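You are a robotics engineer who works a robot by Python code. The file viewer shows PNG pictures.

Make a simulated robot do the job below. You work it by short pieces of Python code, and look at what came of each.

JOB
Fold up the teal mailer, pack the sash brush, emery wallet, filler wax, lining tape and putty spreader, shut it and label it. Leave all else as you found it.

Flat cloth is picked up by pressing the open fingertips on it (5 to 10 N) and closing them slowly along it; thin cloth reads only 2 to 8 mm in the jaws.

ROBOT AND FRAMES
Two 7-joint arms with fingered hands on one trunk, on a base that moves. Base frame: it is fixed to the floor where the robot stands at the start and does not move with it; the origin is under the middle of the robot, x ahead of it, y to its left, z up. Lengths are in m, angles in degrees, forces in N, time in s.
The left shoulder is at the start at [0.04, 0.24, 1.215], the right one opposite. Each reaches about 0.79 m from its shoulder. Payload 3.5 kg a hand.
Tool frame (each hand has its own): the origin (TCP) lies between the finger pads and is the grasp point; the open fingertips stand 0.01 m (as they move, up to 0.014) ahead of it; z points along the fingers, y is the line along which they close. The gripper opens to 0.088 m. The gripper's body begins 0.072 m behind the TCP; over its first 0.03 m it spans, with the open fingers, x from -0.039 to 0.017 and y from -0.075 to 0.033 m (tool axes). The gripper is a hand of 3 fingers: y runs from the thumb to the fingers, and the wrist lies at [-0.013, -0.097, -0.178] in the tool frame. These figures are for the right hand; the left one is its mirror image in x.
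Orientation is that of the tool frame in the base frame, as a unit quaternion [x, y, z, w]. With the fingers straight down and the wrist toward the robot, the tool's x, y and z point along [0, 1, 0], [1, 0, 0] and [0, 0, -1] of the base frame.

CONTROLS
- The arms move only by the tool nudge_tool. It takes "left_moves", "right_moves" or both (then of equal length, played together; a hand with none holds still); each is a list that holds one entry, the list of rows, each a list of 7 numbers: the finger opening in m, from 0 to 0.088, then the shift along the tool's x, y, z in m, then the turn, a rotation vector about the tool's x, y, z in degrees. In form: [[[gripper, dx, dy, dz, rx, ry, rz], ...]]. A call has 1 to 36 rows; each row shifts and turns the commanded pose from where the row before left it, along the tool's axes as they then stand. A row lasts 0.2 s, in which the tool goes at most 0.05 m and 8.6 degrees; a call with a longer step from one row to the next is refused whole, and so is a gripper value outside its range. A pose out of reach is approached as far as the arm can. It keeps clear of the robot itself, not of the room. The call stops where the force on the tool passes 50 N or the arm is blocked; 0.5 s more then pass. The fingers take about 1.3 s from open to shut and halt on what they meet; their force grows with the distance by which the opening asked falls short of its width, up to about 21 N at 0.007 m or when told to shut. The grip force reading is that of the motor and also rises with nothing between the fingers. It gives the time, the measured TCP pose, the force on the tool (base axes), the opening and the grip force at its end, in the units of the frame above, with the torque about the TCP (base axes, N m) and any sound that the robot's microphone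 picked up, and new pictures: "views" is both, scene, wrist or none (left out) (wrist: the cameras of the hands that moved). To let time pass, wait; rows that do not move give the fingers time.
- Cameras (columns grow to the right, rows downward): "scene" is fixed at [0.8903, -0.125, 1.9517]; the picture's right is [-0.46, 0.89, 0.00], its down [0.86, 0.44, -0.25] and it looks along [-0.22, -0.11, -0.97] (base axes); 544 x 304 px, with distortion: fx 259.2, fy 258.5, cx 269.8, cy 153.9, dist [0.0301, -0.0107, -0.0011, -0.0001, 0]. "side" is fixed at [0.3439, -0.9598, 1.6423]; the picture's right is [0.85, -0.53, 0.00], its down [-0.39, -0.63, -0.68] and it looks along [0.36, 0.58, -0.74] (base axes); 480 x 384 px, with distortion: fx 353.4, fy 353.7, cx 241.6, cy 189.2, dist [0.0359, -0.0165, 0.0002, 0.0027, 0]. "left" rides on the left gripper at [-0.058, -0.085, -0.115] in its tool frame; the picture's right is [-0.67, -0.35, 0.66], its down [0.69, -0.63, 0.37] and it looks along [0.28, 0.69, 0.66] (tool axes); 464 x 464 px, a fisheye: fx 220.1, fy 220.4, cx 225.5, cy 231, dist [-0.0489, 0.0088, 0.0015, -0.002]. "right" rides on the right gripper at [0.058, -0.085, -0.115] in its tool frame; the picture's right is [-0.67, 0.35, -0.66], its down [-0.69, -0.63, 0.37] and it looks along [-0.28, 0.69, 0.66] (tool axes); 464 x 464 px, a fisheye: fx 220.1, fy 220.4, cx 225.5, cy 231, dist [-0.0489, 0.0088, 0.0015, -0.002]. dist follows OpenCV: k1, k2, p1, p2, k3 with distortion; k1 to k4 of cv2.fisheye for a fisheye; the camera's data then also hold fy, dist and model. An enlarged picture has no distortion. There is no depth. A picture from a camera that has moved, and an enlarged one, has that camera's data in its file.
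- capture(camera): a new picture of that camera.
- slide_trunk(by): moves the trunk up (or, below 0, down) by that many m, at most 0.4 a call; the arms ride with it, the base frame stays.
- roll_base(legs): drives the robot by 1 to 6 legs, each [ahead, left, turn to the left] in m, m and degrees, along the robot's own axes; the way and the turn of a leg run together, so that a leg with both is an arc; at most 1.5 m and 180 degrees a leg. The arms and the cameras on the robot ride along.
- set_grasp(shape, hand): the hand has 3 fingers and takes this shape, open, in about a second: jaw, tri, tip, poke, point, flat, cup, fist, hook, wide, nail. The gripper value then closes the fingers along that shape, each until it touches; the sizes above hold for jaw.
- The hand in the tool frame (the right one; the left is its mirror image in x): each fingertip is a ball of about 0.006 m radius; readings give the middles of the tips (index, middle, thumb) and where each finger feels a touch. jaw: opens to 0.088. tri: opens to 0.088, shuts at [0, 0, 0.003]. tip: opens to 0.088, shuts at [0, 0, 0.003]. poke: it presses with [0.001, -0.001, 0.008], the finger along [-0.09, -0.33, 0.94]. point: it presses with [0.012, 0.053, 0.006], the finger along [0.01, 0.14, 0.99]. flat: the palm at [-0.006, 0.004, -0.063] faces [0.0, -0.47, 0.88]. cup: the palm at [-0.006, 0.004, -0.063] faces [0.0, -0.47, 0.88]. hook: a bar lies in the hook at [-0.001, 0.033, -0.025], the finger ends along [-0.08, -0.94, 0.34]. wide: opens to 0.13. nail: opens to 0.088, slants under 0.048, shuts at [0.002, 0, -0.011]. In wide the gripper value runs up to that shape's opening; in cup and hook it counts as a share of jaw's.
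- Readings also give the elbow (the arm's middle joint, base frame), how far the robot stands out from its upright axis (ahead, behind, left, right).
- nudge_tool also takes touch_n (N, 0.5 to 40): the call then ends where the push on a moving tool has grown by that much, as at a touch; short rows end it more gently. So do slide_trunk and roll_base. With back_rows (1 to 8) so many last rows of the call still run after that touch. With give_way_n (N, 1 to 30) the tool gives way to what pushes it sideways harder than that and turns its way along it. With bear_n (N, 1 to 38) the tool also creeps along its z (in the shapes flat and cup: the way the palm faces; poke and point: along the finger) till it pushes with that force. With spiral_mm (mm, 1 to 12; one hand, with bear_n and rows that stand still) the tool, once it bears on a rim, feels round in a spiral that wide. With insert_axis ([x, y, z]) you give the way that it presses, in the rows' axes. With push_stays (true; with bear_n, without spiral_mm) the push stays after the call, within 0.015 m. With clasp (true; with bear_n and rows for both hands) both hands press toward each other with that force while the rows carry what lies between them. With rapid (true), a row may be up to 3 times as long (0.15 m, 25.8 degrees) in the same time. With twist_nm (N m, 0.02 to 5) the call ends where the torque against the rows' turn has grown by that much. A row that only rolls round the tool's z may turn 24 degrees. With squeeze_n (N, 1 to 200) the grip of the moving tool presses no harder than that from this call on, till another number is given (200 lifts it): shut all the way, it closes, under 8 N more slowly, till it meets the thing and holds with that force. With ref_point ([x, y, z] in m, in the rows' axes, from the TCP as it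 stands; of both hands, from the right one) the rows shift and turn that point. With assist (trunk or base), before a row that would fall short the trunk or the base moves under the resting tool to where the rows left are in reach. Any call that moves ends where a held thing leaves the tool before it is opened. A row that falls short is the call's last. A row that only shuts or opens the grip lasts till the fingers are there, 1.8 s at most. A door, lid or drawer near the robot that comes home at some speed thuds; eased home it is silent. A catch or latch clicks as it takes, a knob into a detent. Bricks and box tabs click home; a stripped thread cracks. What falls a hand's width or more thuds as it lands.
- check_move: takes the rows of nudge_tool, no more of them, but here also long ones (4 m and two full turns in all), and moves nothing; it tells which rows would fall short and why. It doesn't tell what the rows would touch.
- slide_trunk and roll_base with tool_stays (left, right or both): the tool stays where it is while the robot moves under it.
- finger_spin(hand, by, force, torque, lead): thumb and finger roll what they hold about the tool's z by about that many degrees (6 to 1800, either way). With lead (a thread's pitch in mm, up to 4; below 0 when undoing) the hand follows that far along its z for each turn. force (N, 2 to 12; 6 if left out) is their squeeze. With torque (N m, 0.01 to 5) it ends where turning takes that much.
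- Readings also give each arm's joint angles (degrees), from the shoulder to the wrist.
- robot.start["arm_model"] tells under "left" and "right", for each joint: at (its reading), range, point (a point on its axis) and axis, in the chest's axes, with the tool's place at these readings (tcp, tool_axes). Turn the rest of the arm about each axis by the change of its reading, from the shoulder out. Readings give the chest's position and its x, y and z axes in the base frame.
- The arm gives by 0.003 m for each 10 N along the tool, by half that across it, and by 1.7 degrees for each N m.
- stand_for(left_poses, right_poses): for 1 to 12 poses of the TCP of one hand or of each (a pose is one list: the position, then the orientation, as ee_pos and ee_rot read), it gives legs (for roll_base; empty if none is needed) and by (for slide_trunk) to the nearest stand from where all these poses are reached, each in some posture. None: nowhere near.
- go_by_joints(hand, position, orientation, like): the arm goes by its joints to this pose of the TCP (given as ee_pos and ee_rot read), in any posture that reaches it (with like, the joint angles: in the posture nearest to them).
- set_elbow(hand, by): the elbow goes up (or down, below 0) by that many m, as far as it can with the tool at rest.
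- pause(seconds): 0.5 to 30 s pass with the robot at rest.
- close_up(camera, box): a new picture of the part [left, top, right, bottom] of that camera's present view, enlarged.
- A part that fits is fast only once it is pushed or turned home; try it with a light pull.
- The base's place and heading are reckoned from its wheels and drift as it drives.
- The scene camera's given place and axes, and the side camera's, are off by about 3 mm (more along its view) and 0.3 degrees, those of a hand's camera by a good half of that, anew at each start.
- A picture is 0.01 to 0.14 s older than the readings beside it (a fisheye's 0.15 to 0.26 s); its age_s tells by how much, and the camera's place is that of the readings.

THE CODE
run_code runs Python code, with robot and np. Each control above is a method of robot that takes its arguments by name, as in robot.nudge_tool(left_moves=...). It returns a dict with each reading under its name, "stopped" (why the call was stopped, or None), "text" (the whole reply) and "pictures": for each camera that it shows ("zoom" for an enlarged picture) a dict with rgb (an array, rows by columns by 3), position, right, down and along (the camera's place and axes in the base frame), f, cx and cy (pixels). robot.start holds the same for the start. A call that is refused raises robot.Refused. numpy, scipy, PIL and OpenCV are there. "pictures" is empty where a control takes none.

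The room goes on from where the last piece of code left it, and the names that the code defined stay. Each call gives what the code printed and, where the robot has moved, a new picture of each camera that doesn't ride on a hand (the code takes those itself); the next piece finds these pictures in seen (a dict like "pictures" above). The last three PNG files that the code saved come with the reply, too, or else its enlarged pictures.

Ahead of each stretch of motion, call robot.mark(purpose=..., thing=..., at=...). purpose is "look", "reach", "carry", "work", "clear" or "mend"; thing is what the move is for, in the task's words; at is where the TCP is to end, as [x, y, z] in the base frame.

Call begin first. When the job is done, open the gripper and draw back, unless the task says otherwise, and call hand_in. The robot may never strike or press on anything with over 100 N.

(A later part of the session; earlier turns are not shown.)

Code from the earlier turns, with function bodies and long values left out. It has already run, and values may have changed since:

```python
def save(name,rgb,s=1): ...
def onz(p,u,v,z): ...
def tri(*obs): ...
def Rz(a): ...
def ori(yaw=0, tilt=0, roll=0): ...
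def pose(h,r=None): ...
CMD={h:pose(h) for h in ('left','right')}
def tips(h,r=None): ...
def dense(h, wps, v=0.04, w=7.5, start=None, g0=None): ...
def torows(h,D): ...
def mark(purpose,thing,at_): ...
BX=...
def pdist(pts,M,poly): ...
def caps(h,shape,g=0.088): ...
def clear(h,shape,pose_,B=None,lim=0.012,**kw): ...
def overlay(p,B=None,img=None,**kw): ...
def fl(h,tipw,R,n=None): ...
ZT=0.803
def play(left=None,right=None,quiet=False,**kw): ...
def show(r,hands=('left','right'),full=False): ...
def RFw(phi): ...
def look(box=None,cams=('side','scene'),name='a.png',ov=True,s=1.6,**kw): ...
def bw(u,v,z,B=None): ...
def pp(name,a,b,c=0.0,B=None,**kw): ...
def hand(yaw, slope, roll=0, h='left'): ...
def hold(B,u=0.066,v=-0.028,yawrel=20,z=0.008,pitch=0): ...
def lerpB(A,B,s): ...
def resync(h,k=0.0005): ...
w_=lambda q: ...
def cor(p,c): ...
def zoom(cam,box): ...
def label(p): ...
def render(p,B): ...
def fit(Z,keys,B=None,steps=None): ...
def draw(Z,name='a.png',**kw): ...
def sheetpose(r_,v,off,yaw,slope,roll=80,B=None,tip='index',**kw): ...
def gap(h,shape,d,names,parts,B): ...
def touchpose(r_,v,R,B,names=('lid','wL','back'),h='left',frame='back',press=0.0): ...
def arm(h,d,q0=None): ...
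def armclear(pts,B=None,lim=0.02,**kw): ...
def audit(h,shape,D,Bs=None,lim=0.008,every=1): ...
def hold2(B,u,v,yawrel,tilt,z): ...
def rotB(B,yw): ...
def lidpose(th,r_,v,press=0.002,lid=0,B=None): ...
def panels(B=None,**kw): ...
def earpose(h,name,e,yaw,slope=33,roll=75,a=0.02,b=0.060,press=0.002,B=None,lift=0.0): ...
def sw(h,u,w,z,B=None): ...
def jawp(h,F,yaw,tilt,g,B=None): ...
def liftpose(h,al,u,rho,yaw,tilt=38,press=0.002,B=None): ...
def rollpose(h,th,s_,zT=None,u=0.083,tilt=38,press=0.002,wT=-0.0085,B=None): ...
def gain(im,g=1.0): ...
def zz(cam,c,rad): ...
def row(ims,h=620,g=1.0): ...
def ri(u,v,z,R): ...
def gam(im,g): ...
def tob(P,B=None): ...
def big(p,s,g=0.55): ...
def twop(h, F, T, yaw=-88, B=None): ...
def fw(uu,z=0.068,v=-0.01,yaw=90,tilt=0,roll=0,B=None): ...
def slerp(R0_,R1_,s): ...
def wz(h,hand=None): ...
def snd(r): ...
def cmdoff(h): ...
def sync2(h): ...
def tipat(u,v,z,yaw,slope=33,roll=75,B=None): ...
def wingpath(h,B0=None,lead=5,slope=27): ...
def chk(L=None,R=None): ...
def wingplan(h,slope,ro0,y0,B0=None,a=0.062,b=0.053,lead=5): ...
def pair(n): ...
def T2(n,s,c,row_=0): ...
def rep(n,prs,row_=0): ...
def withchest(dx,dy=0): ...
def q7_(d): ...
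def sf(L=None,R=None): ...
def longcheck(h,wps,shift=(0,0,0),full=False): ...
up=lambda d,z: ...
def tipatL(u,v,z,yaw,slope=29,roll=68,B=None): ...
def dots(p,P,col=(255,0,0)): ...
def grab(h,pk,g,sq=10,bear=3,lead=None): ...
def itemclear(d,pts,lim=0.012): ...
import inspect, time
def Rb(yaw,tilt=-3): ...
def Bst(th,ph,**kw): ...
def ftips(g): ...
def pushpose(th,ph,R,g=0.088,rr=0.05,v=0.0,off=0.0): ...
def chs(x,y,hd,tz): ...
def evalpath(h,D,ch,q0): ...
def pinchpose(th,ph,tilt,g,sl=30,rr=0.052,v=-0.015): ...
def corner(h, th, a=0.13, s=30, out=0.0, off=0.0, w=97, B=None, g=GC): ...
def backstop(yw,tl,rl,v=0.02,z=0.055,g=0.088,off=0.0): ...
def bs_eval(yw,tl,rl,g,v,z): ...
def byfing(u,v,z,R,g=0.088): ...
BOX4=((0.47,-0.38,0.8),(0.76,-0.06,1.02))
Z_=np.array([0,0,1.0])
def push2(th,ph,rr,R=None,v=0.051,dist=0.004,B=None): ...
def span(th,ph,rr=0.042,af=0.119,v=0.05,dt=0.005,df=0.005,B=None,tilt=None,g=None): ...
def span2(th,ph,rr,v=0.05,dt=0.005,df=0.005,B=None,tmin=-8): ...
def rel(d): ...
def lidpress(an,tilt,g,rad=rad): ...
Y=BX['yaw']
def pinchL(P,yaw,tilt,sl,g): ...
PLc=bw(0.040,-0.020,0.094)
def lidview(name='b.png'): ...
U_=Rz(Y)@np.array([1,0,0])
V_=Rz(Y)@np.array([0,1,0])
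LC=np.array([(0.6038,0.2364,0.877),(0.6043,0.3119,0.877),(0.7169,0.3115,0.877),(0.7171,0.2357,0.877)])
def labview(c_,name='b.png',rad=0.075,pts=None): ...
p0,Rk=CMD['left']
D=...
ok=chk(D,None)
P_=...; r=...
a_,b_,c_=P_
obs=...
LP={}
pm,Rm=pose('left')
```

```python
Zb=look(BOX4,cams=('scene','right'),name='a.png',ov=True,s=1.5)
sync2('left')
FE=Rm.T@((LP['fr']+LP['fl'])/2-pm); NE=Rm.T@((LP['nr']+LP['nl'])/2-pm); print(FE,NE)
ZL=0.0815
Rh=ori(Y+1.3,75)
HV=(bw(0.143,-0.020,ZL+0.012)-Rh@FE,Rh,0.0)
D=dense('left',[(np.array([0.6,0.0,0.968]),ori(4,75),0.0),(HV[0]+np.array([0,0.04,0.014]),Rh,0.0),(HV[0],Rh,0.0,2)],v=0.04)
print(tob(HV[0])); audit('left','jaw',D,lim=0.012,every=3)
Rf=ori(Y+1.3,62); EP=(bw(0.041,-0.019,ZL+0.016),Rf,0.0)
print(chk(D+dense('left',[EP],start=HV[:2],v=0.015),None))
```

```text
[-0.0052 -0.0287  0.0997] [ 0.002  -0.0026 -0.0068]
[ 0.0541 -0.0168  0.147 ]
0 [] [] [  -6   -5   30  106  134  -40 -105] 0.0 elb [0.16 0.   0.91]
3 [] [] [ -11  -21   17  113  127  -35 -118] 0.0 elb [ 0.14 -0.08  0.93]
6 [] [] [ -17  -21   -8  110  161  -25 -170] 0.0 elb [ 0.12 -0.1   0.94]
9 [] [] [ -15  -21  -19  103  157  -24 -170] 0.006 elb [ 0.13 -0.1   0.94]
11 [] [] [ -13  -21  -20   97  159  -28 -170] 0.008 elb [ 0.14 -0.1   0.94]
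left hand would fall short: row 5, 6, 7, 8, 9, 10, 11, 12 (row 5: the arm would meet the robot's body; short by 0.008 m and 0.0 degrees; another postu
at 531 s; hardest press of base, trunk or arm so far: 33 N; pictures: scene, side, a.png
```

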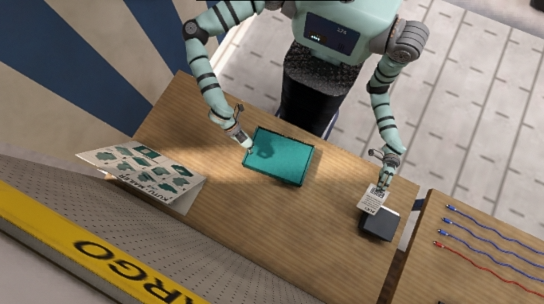

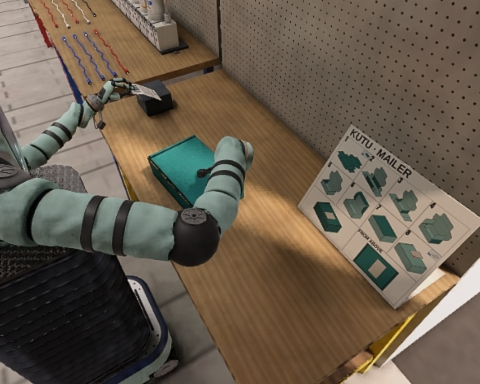

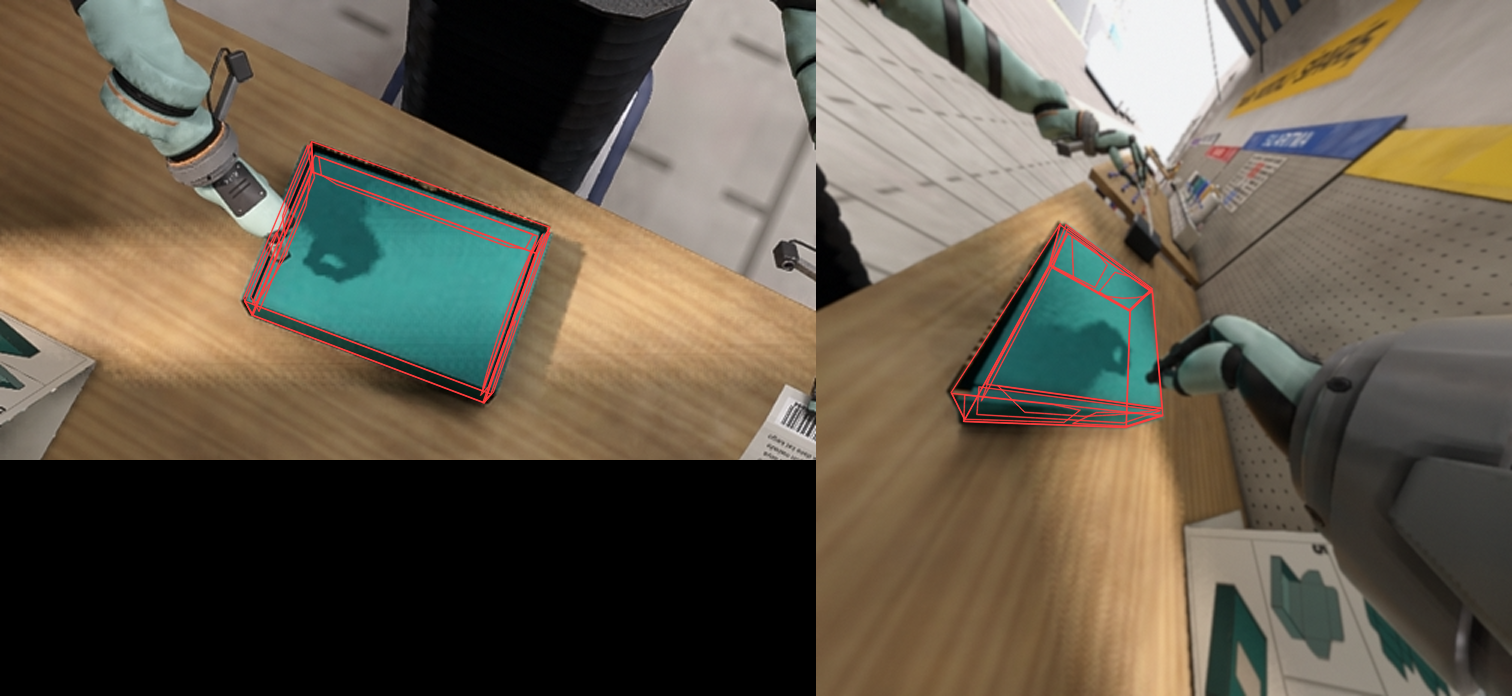

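```python
def carry(t,shift=np.zeros(3)):
    Rh=ori(Y+1.3,t); HV=(bw(0.143,-0.020,ZL+0.012)-Rh@FE+shift,Rh,0.0)
    D=dense('left',[(np.array([0.6,0.0,0.975])+shift*0.7,ori(4,t),0.0),(HV[0]+np.array([0,0.04,0.014]),Rh,0.0),(HV[0],Rh,0.0,2)],v=0.045)
    D+=dense('left',[(EP[0]+shift,EP[1],0.0),(EP[0]+shift-U_*0.035+Z_*0.01,EP[1],0.01)],start=HV[:2],v=0.02)
    return D
for t,sh in ((62,(0,0,0)),(68,(0,0,0)),(75,(0.06,0,0)),(75,(0.1,0,0)),(75,(0.1,0.1,0)),(75,(0.06,0.12,0)),(75,(0.0,0.15,0))):
    D=carry(t,np.array(sh,float)); rr=robot.check_move(left_moves=[torows('left',D)]); print(t,sh,len(D),rr['text'].split('\n')[0][:260])
```

```text
62 (0, 0, 0) 18 every row is in reach
68 (0, 0, 0) 18 left hand would fall short: row 6, 7, 8, 9, 10, 11, 12 (row 6: the arm would meet the robot's body; short by 0.036 m and 1.0 degrees; another posture of the arm reaches the last pose; with assist the robot looks for a place from which the rows are in reach)
75 (0.06, 0, 0) 17 left hand would fall short: row 5, 6, 7, 8, 9, 10, 11, 12 (row 5: the arm would meet the robot's body; short by 0.019 m and 0.0 degrees; another posture of the arm reaches the last pose; with assist the robot looks for a place from which the rows are in reach)
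75 (0.1, 0, 0) 17 left hand would fall short: row 5, 6, 7, 8, 9, 10, 11, 12 (row 5: the arm would meet the robot's body; short by 0.006 m and 0.0 degrees; another posture of the arm reaches the last pose; with assist the robot looks for a place from which the rows are in reach)
75 (0.1, 0.1, 0) 15 left hand would fall short: row 5, 6, 7, 8, 9, 10 (row 5: the arm would meet the robot's body; short by 0.011 m and 0.0 degrees; another posture of the arm reaches the last pose; with assist the robot looks for a place from which the rows are in reach)
75 (0.06, 0.12, 0) 14 left hand would fall short: row 5, 6, 7, 8, 9 (row 5: the arm would meet the robot's body; short by 0.02 m and 0.0 degrees; another posture of the arm reaches the last pose; with assist the robot looks for a place from which the rows are in reach)
75 (0.0, 0.15, 0) 13 left hand would fall short: row 5, 6, 7, 8 (row 5: the arm would meet the robot's body; short by 0.039 m and 1.0 degrees; another posture of the arm reaches the last pose; with assist the robot looks for a place from which the rows are in reach)
at 534 s; hardest press of base, trunk or arm so far: 33 N; pictures: scene, side
```

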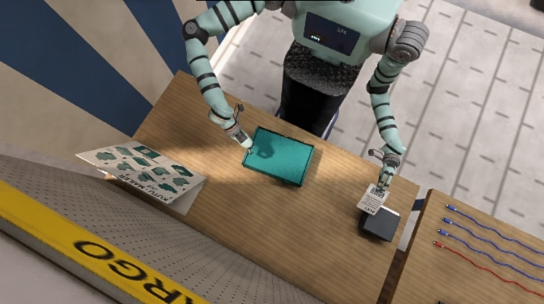

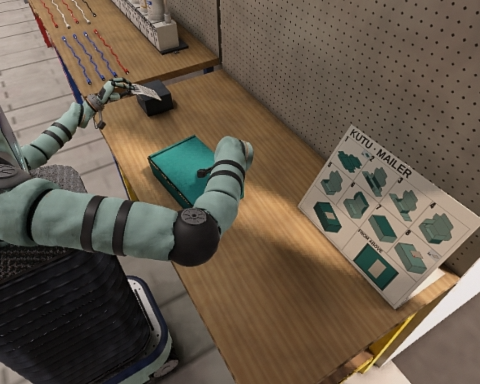

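```python
def carry2(t1,t2):
    Rh=ori(Y+1.3,t2); HV=(bw(0.143,-0.020,ZL+0.012)-Rh@FE,Rh,0.0)
    D=dense('left',[(np.array([0.61,0.09,0.975]),ori(2,t1),0.0),(np.array([0.615,-0.08,0.982]),ori(5,t1),0.0),(HV[0]+np.array([0.004,0.04,0.018]),ori(Y+1.3,(t1+t2)/2),0.0),(HV[0],Rh,0.0,2)],v=0.04)
    E=dense('left',[(EP[0],EP[1],0.0),(EP[0]-U_*0.035+Z_*0.01,EP[1],0.01)],start=HV[:2],v=0.02)
    return D,E
for t1,t2 in ((60,72),(60,66),(55,72)):
    D,E=carry2(t1,t2); rr=robot.check_move(left_moves=[torows('left',D+E)]); print(t1,t2,len(D),rr['text'].split('\n')[0][:260])
```

```text
60 72 13 every row is in reach
60 66 13 every row is in reach
55 72 13 every row is in reach
at 536 s; hardest press of base, trunk or arm so far: 33 N; pictures: scene, side
```

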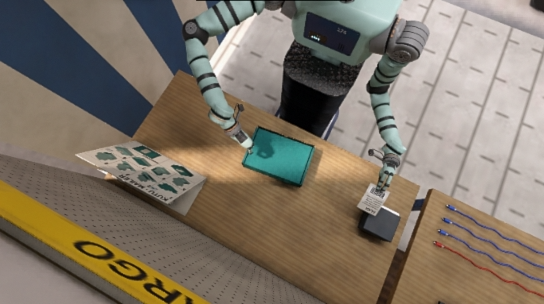

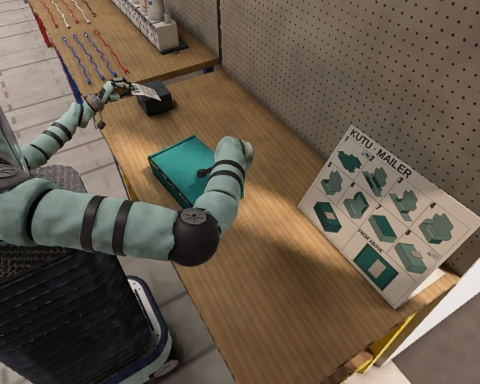

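```python
ims=[]
for i in range(4):
    p=zz('side',pose('left')[0]+np.array([0.045,0,-0.01]),0.075); ims.append(dots(p,np.array([LP['fr'],LP['fl'],LP['br'],LP['nr']]))); time.sleep(0.13)
save('a.png',np.hstack(ims))
```

```text
at 539 s; hardest press of base, trunk or arm so far: 33 N; pictures: a.png
```

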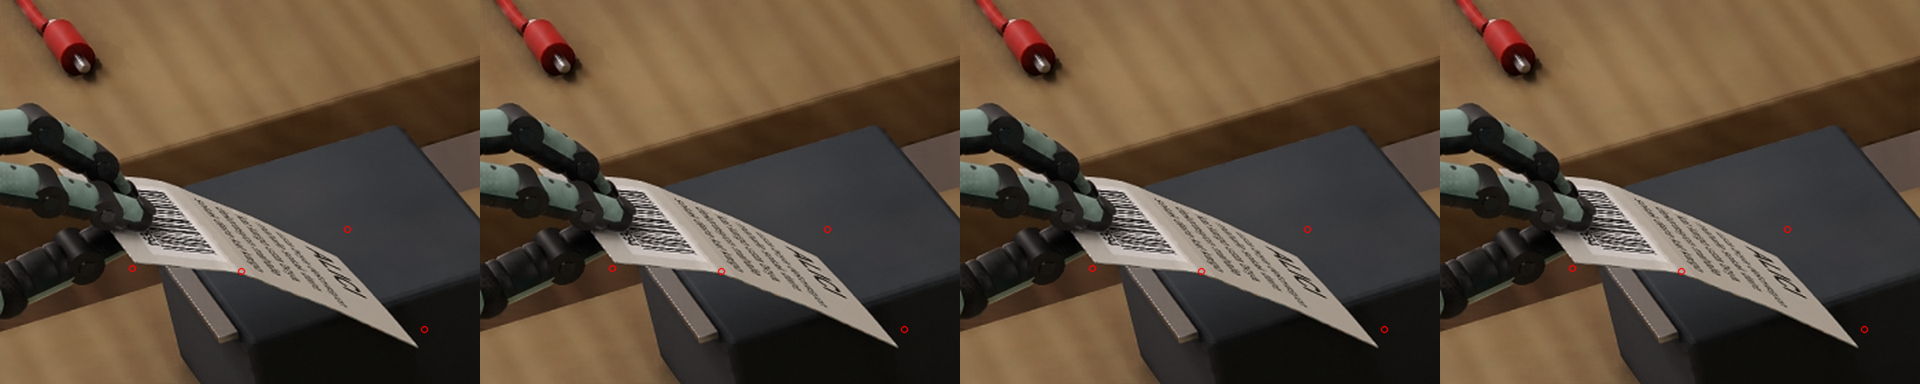

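```python
Rh=ori(Y+1.3,72); HV=(bw(0.143,-0.020,ZL+0.024)-Rh@FE,Rh,0.0)
D=dense('left',[(np.array([0.61,0.09,0.982]),ori(2,60),0.0),(np.array([0.615,-0.08,0.992]),ori(5,60),0.0),(HV[0]+np.array([0.004,0.04,0.016]),ori(Y+1.3,66),0.0),(HV[0],Rh,0.0,3)],v=0.035)
ok=chk(D,None); print(ok)
if ok.startswith('every'):
    mark('carry','label',EP[0])
    r=play(left=D); print(tob(pose('left')[0]))
    TG=np.array([bw(u,v,ZL) for u,v in ((0.029,-0.0575),(0.029,0.0175),(0.143,0.0175),(0.143,-0.0575))])
    c_=bw(0.09,-0.02,0.115)
    P_=[big(zz('left',c_,0.07),1.3,0.8),big(zz('right',c_,0.07),1.3,0.8),big(zz('scene',c_,0.09),1.2,0.8)]
    ims=[dots(p,TG) for p in P_]; h=max(i.shape[0] for i in ims); save('b.png',np.hstack([np.pad(i,((0,h-i.shape[0]),(0,0),(0,0))) for i in ims]))
```

```text
every row is in reach
t 544.7 stopped: None
  left [ 0.6058 -0.2398  0.9675] err [ 0.     -0.0016 -0.0006] 0.3 F [-0.2, -0.1, -0.1] T [-0.01, 0.0, 0.01] gap 0.0 gf 7.2 q [  14    1  -55   93   59   78 -112]
  + left_touch : [[-0.0047, -0.0024, 0.0033], [0.0102, -0.0017, 0.0024], [-0.0001, -0.0028, 0.0033]]
  + hardest press of base, trunk or arm so far : 33 N
[ 0.0568 -0.0183  0.163 ]
at 546 s; hardest press of base, trunk or arm so far: 33 N; pictures: scene, side, b.png
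```

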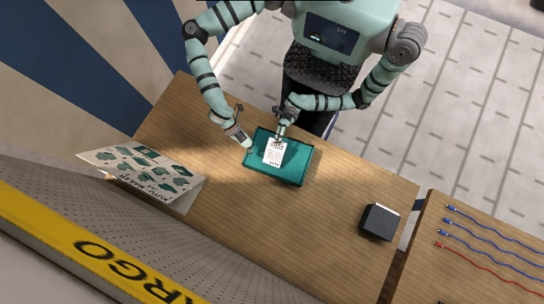

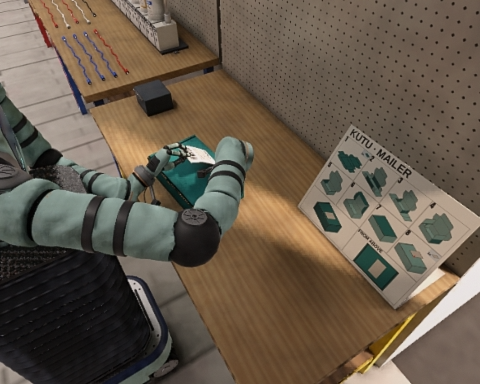

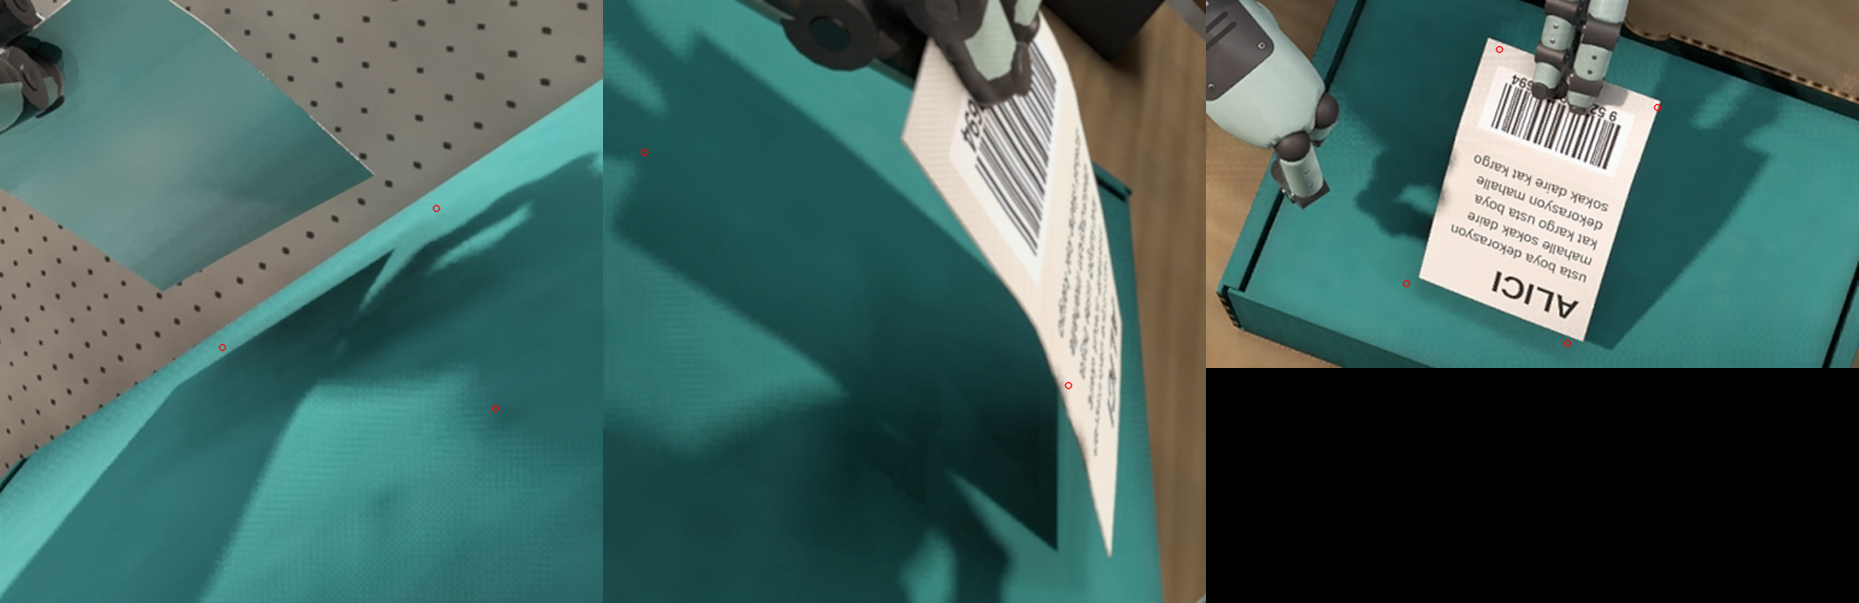

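```python
a_,b_,c_=P_
obs={'nr':[(b_,299,140),(c_,282,38)],'fr':[(a_,375,175),(b_,507,556),(c_,213,277)],'fl':[(a_,163,292),(c_,378,341)]}
LP={}
for k,o in obs.items():
    X,res=tri(*o); LP[k]=X; print(k,tob(X).round(4),res)
X=onz(c_,454,102,LP['nr'][2]); print('nl',tob(X).round(4))
# lid corners seen by the scene camera, as a check of the box frame
for u,v in ((1220-1206,291),(1823-1206,366)): print(tob(onz(c_,u,v,ZT+0.083)).round(4))
```

```text
nr [ 0.0501 -0.0538  0.1634] [0.0009, 0.0009]
fr [ 0.1418 -0.0513  0.0965] [0.0009, 0.0009, 0.0002]
fl [0.144  0.0242 0.1022] [0.0006, 0.0006]
nl [0.0516 0.0214 0.1634]
[ 0.1753 -0.1315  0.0815]
[0.1132 0.1241 0.0815]
at 546 s; hardest press of base, trunk or arm so far: 33 N; pictures: none, as the robot has not moved
```

```python
pm=tob(pose('left')[0]); eo=tob(CMD['left'][0])-pm; print(eo)
YL=Y+1.3-1.5; vv=pm[1]-0.004
LAY=[(0.057,0.153,72),(0.0565,0.145,72),(0.051,0.1315,71),(0.044,0.1165,68),(0.0405,0.105,64),(0.040,0.0985,62)]
D=[(bw(u+eo[0],vv+eo[1],z+eo[2]),ori(YL,t),0.0) for u,z,t in LAY]
print([clear('left','jaw',d,lim=0.008) for d in D[-2:]])
ok=chk(D,None); print(ok)
if ok.startswith('every'):
    r=play(left=D); print(tob(pose('left')[0]),snd(r))
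    c_=bw(0.09,-0.02,0.09)
    P_=[big(zz('left',c_,0.06),1.3,0.8),big(zz('right',c_,0.065),1.3,0.8),big(zz('scene',c_,0.09),1.2,0.8)]
    ims=[dots(p,TG) for p in P_]; h=max(i.shape[0] for i in ims); save('b.png',np.hstack([np.pad(i,((0,h-i.shape[0]),(0,0),(0,0))) for i in ims]))
```

```text
[0.0002 0.0016 0.0006]
[[], ['thumb-lid 7']]
every row is in reach
t 549.6 stopped: None
  left [ 0.5905 -0.2458  0.9044] err [ 0.001  -0.0017  0.0008] 0.4 F [0.5, 0.0, 0.3] T [-0.02, 0.06, 0.02] gap 0.0 gf 6.8 q [  11    1  -56   90   66   78 -111]
  + left_touch : [[-0.0044, -0.0034, 0.0031], [0.0105, -0.001, 0.0018], [0.0003, -0.003, 0.0023]]
  + hardest press of base, trunk or arm so far : 33 N
[ 0.0409 -0.0226  0.0999] []
at 551 s; hardest press of base, trunk or arm so far: 33 N; pictures: scene, side, b.png
```

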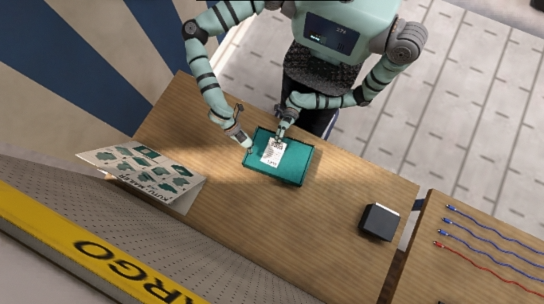

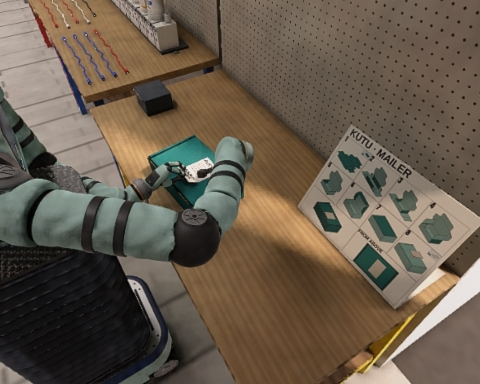

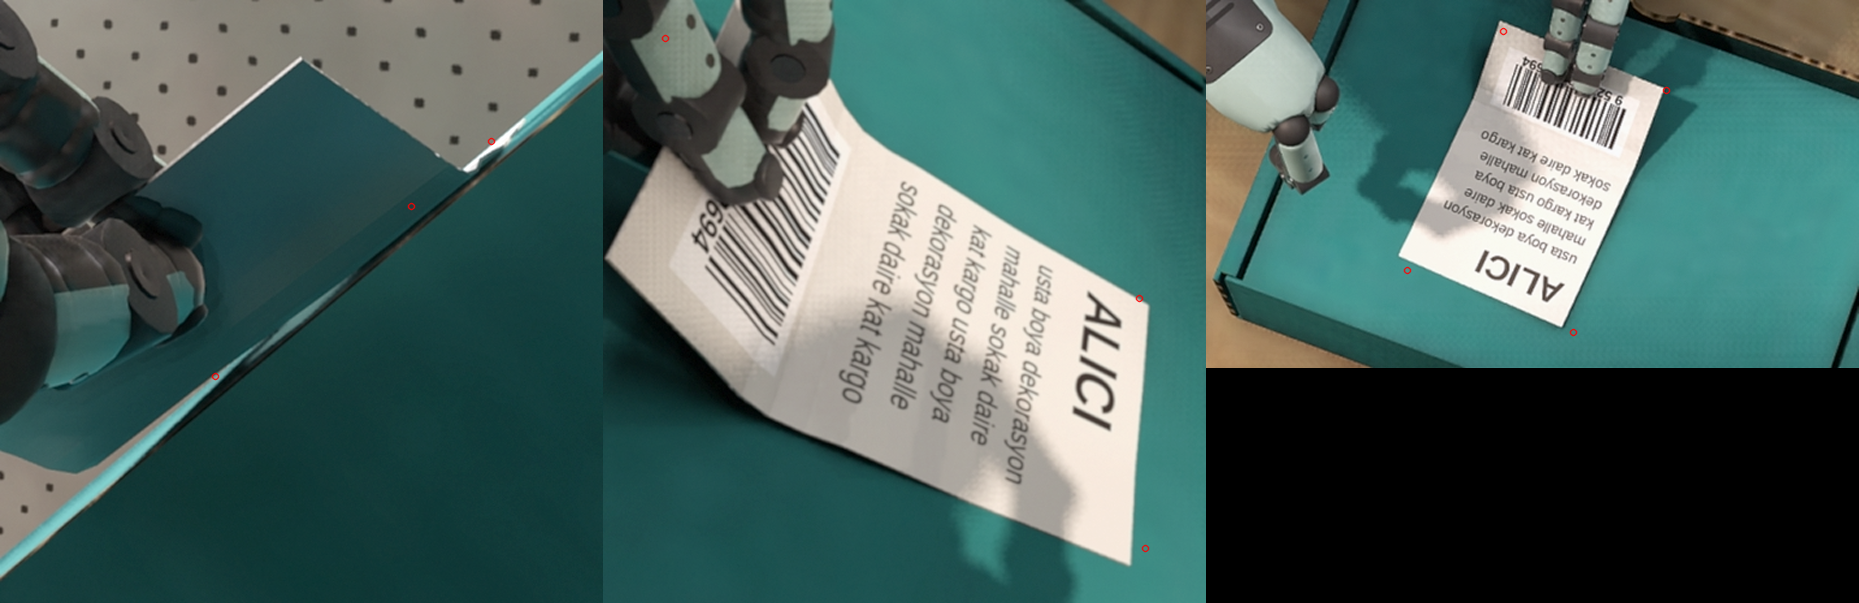

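```python
a_,b_,c_=P_
for k,o in {'fr':[(b_,527,565),(c_,193,256)],'fl':[(b_,546,305),(c_,357,327)],'nr':[(b_,2,258),(c_,294,21),(a_,302,57)]}.items():
    X,res=tri(*o); LP[k]=X; print(k,tob(X).round(4),res)
print('nl',tob(onz(c_,461,89,LP['nr'][2])).round(4))
pb_=big(zz('scene',bw(0.087,0,0.08),0.125),1.9,0.8); save('a.png',overlay(pb_)); save('b.png',pb_['rgb'])
```

```text
fr [ 0.1387 -0.0631  0.0817] [0.0001, 0.0001]
fl [0.1433 0.0128 0.085 ] [0.0001, 0.0001]
nr [ 0.0309 -0.0583  0.1015] [0.0013, 0.0006, 0.0012]
nl [0.0346 0.0188 0.1015]
at 553 s; hardest press of base, trunk or arm so far: 33 N; pictures: a.png, b.png
```

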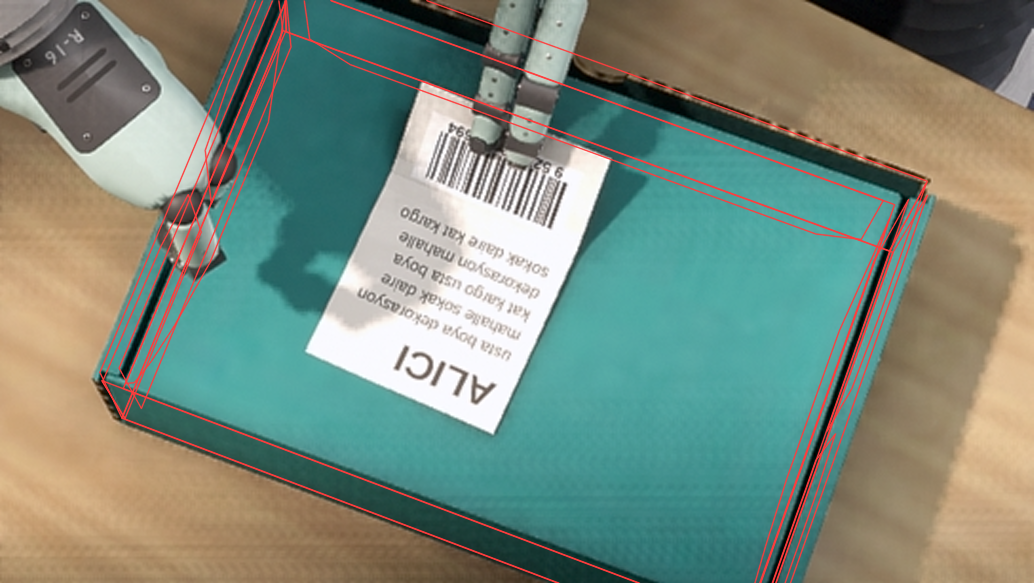

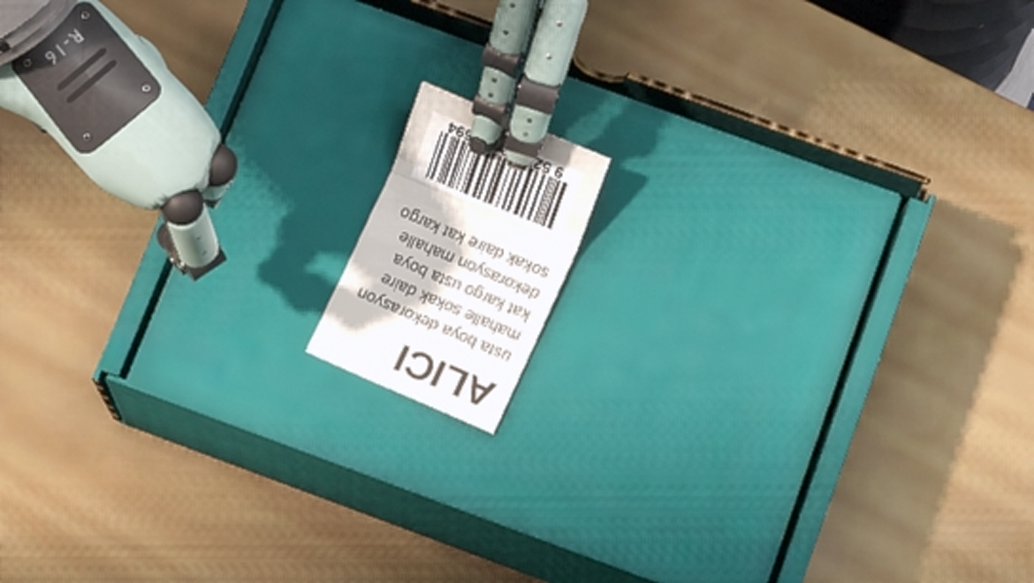

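```python
pl,Rl=CMD['left']; sync2('right')
L1=(pl+U_*0.0015+V_*0.0003,Rz(3.0)@Rl,0.0)
RW2=ori(Y+62,2)
PR=(bw(0.124,-0.021,0.103),RW2,0.0)
DR=dense('right',[(bw(0.122,-0.05,0.115),RW2,0.0),(PR[0],RW2,0.0,2)],v=0.03)
DL=dense('left',[(L1[0],L1[1],0.0,3)])
ok=chk(DL,DR); print(ok)
if ok.startswith('every'):
    mark('reach','label',bw(0.124,-0.021,0.09))
    r=play(left=DL,right=DR)
    P_=[big(zz('right',bw(0.09,-0.02,0.09),0.065),1.3,0.8),big(zz('scene',bw(0.09,-0.02,0.09),0.09),1.6,0.8)]
    ims=[dots(p,TG) for p in P_]; h=max(i.shape[0] for i in ims); save('b.png',np.hstack([np.pad(i,((0,h-i.shape[0]),(0,0),(0,0))) for i in ims]))
```

```text
every row is in reach
t 556.1 stopped: None
  left [ 0.5918 -0.2448  0.9046] err [ 0.0008 -0.0012  0.001 ] 0.4 F [-0.9, -0.9, -0.7] T [-0.01, -0.03, -0.01] gap 0.0 gf 7.2 q [  11   -2  -56   88   63   80 -112]
  right [ 0.6732 -0.2346  0.9068] err [ 0.0003  0.0003 -0.0007] 0.3 F [-0.2, -0.4, 0.2] T [0.02, 0.03, 0.02] gap 0.0 gf 20.5 q [ 76  39 -82  83 100 -41  -2]
  + left_touch : [[-0.0043, -0.0035, 0.0025], [0.0095, -0.0013, 0.0033], [-0.0005, -0.0034, 0.0033]]
  + hardest press of base, trunk or arm so far : 33 N
at 557 s; hardest press of base, trunk or arm so far: 33 N; pictures: scene, side, b.png
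```

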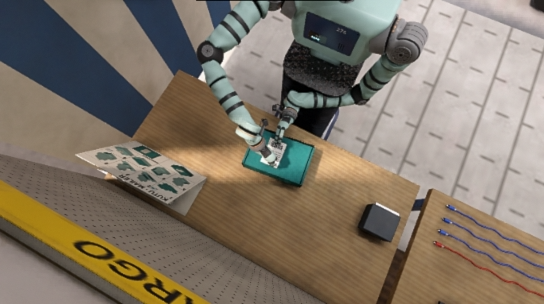

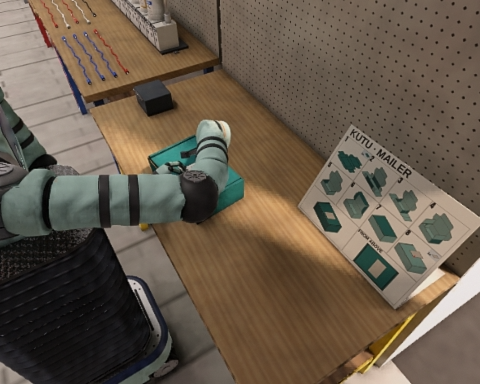

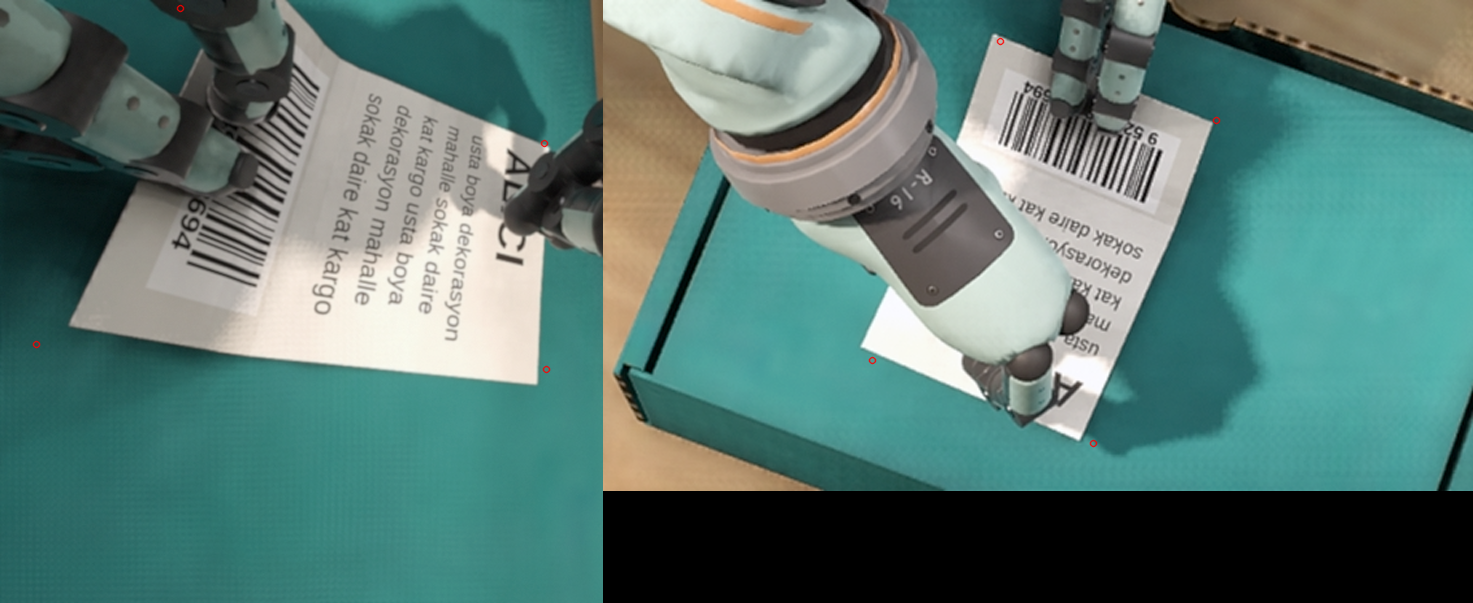

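```python
mark('work','label',bw(0.124,-0.023,0.089))
D=dense('right',[(bw(0.124,-0.023,0.094),RW2,0.0),(bw(0.124,-0.023,0.084),RW2,0.0)],v=0.005)
r=play(right=D,touch_n=3); print(tob(pose('right')[0]),snd(r)); sync2('right')
p0=CMD['right'][0]
r=play(right=[(p0,RW2,0.0)]*5,bear_n=6); sync2('right'); print(tob(pose('right')[0]),snd(r))
P_=[big(zz('left',bw(0.07,-0.02,0.09),0.05),1.3,0.8),big(zz('right',bw(0.09,-0.02,0.09),0.065),1.3,0.8),big(zz('scene',bw(0.09,-0.02,0.09),0.09),1.2,0.8)]
ims=[dots(p,TG) for p in P_]; h=max(i.shape[0] for i in ims); save('b.png',np.hstack([np.pad(i,((0,h-i.shape[0]),(0,0),(0,0))) for i in ims]))
```

```text
t 558.4 stopped: stopped in row 4 (right hand): the force on the tool changed by as much as was asked; the commanded pose now lies on the row's line, as far along as the tool got
  right [ 0.6747 -0.2386  0.894 ] err [ 0.0016 -0.0017  0.0055] 0.2 F [1.4, -0.5, 0.3] T [-0.02, -0.04, -0.01] gap 0.0 gf 20.0 q [ 74  38 -82  82 100 -40  -3]
  + left_touch : [[-0.0061, -0.0031, 0.002], [0.0104, -0.0009, 0.0025], [-0.0013, -0.0038, 0.003]]
  + hardest press of base, trunk or arm so far : 33 N
[ 0.1254 -0.0248  0.0895] []
t 560.1 stopped: None
  right [ 0.6751 -0.236   0.8917] err [ 0.0007  0.0002 -0.002 ] 0.1 F [1.0, 0.6, 5.7] T [-0.02, -0.02, 0.04] gap 0.0 gf 19.6 q [ 74  38 -82  81  99 -40  -4]
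  + left_mean force : [1.12, -0.26, -1.03]
  + left_touch : [[-0.005, -0.0023, 0.0026], [0.0086, -0.0023, 0.0014], [0.0002, -0.0024, 0.003]]
  + right_mean force : [0.26, 0.76, 4.68]
  + hardest press of base, trunk or arm so far : 33 N
[ 0.1261 -0.0223  0.0872] []
at 561 s; hardest press of base, trunk or arm so far: 33 N; pictures: scene, side, b.png
```

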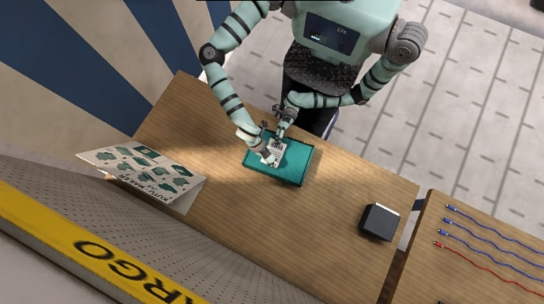

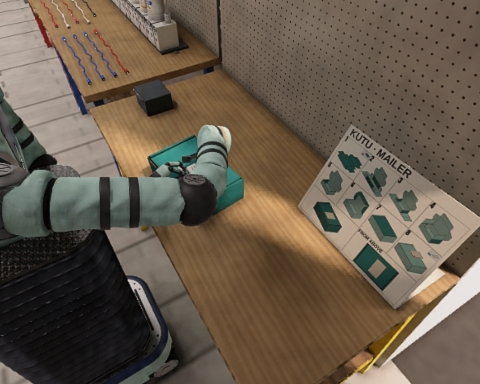

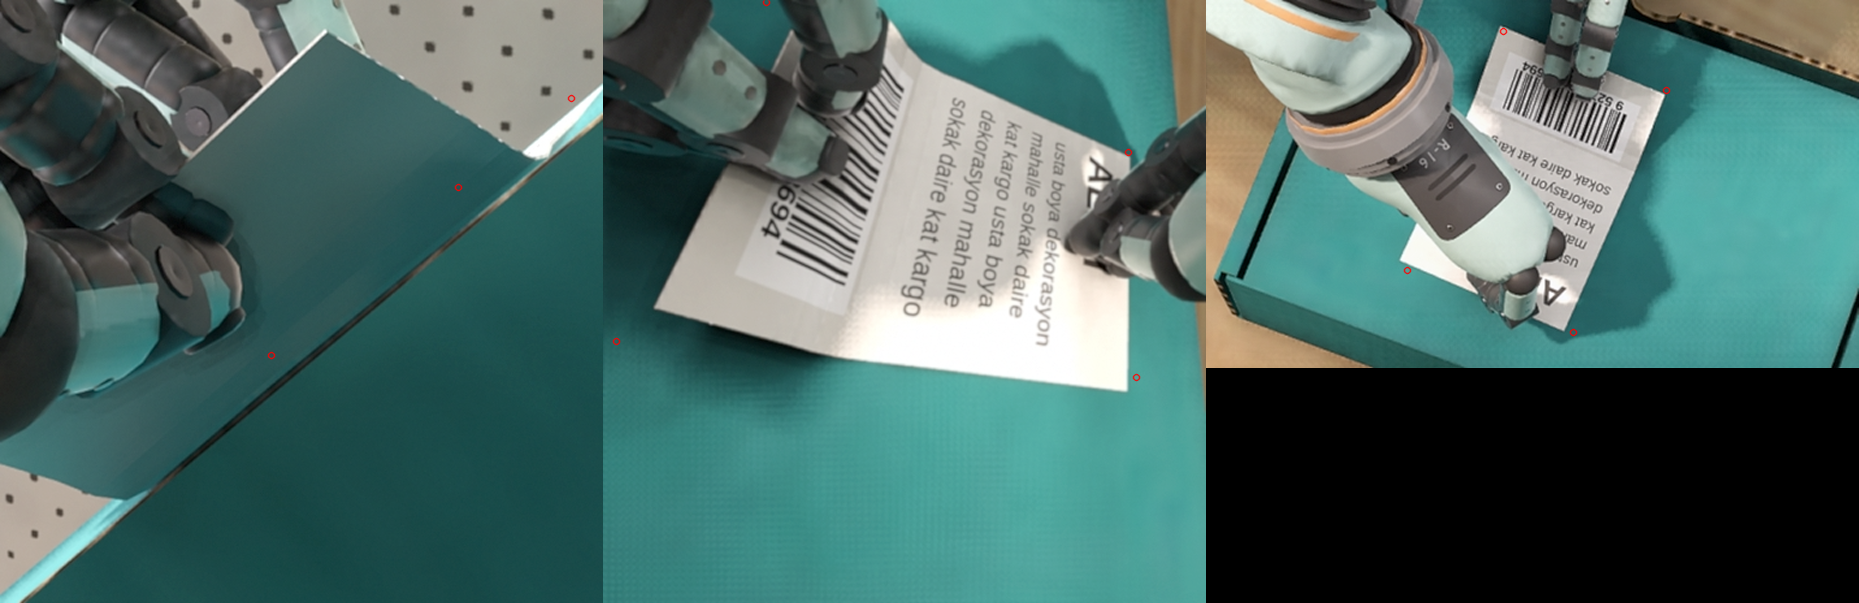

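```python
sync2('left'); pl,Rl=CMD['left']
HOME_L=(np.array([0.53,0.02,0.99]),ori(-15,45),0.04)
DL=dense('left',[(pl+Z_*0.0025,None,0.008,2),(pl+Z_*0.004-U_*0.012,None,0.012),(pl+Z_*0.008-U_*0.028,None,0.014),(pl+Z_*0.04-U_*0.04+V_*0.04,ori(Y,55),0.025),HOME_L],v=0.04)
print([(i,clear('left','jaw',d,lim=0.006)) for i,d in enumerate(DL[:6])])
ok=chk(DL,None); print(ok)
if ok.startswith('every'):
    mark('clear','label',HOME_L[0])
    r=play(left=DL); show(r,('right',)); print(snd(r))
    P_=[big(zz('right',bw(0.09,-0.02,0.09),0.065),1.3,0.8),big(zz('scene',bw(0.09,-0.02,0.09),0.09),1.6,0.8)]
    ims=[dots(p,TG) for p in P_]; h=max(i.shape[0] for i in ims); save('b.png',np.hstack([np.pad(i,((0,h-i.shape[0]),(0,0),(0,0))) for i in ims]))
```

```text
[(0, []), (1, []), (2, []), (3, []), (4, []), (5, [])]
every row is in reach
t 566.9 stopped: None
  left [0.5324 0.0181 0.9882] err [ 0.0024 -0.0019 -0.0018] 0.6 F [-0.3, 0.1, 0.8] T [-0.02, 0.01, 0.02] gap 0.0367 gf 0.1 q [ -10   71  -26  142  130   45 -100]
  + hardest press of base, trunk or arm so far : 33 N
t 566.9 stopped: None
  right [ 0.6741 -0.2362  0.8914] err [-0.0001  0.0009  0.0017] 0.2 F [-0.3, 1.6, 4.3] T [-0.03, 0.01, -0.03] gap 0.0 gf 19.8 q [ 74  38 -82  81 100 -40  -4]
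  + hardest press of base, trunk or arm so far : 33 N
[]
at 567 s; hardest press of base, trunk or arm so far: 33 N; pictures: scene, side, b.png
```

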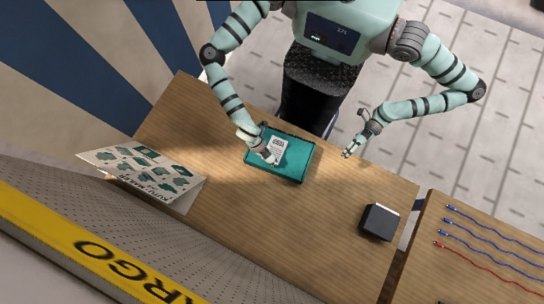

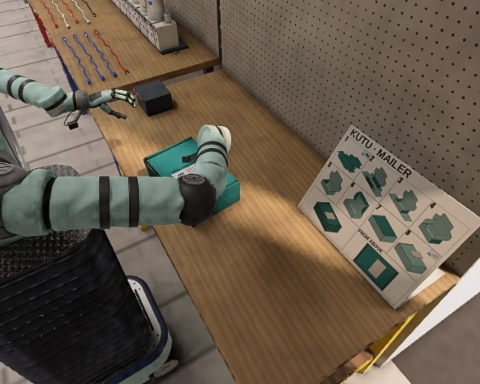

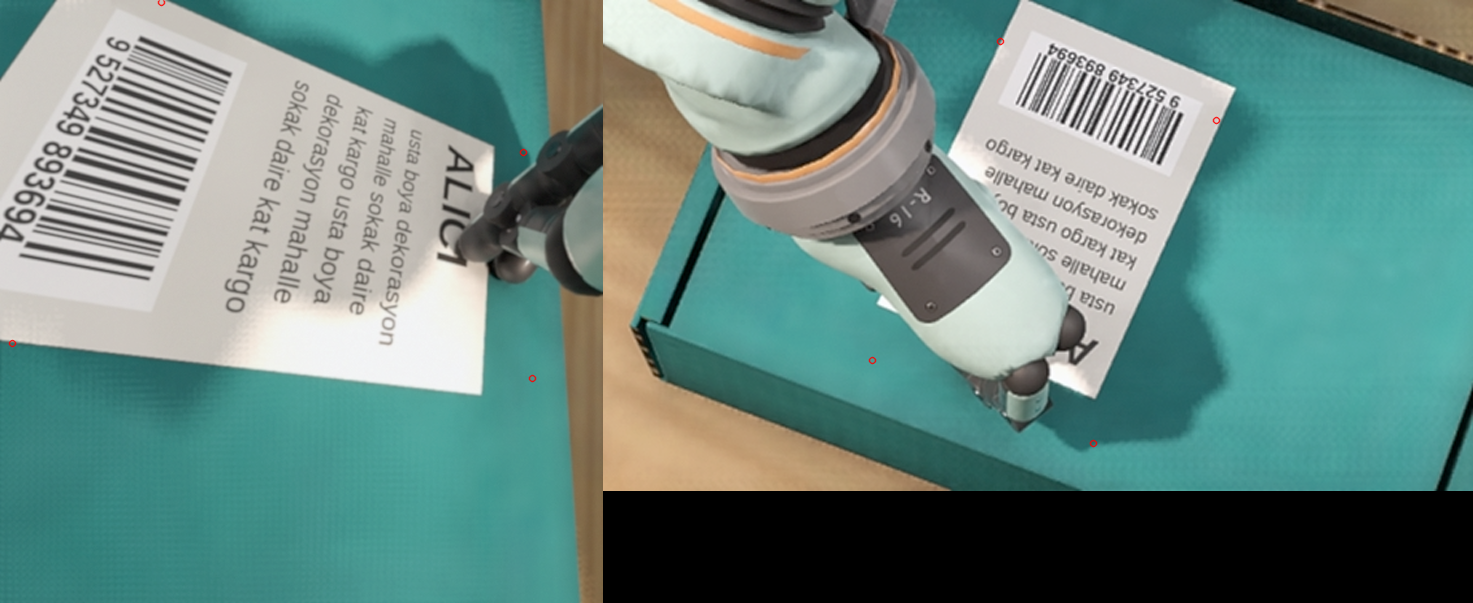

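```python
Zb=look(BOX4,cams=('side','scene'),name='a.png',ov=False,s=1.9)
f=fit(Zb,['x','y','yaw'],dict(BX,x=BX['x']-0.013)); draw(Zb,'a.png',**f)
B1=dict(BX,**f); b_,c_=P_
for k,(p,u,v) in {'nr':(c_,1020-603,-2),'nl':(c_,1235-603,88),'fl':(c_,1097-603,398),'fr':(c_,877-603,303),'fr2':(b_,481,395),'fl2':(b_,494,146)}.items(): print(k,tob(onz(p,u,v,ZT+0.0015+0.082),B1).round(4))
print(tob(pose('right')[0],B1),[tob(t,B1).round(4) for t in tips('right')])
```

```text
fit {'x': 0.5336, 'y': -0.2282, 'yaw': 6.4} 30266 29993
nr [ 0.0266 -0.0577  0.082 ]
nl [0.0305 0.0184 0.082 ]
fl [0.1427 0.0125 0.082 ]
fr [ 0.1388 -0.064   0.082 ]
fr2 [ 0.1377 -0.0638  0.082 ]
fl2 [0.1426 0.0136 0.082 ]
[ 0.1387 -0.0236  0.0869] [array([ 0.133 , -0.0247,  0.0852]), array([ 0.1463, -0.0295,  0.0859]), array([ 0.1426, -0.0164,  0.0885])]
at 567 s; hardest press of base, trunk or arm so far: 33 N; pictures: a.png
```

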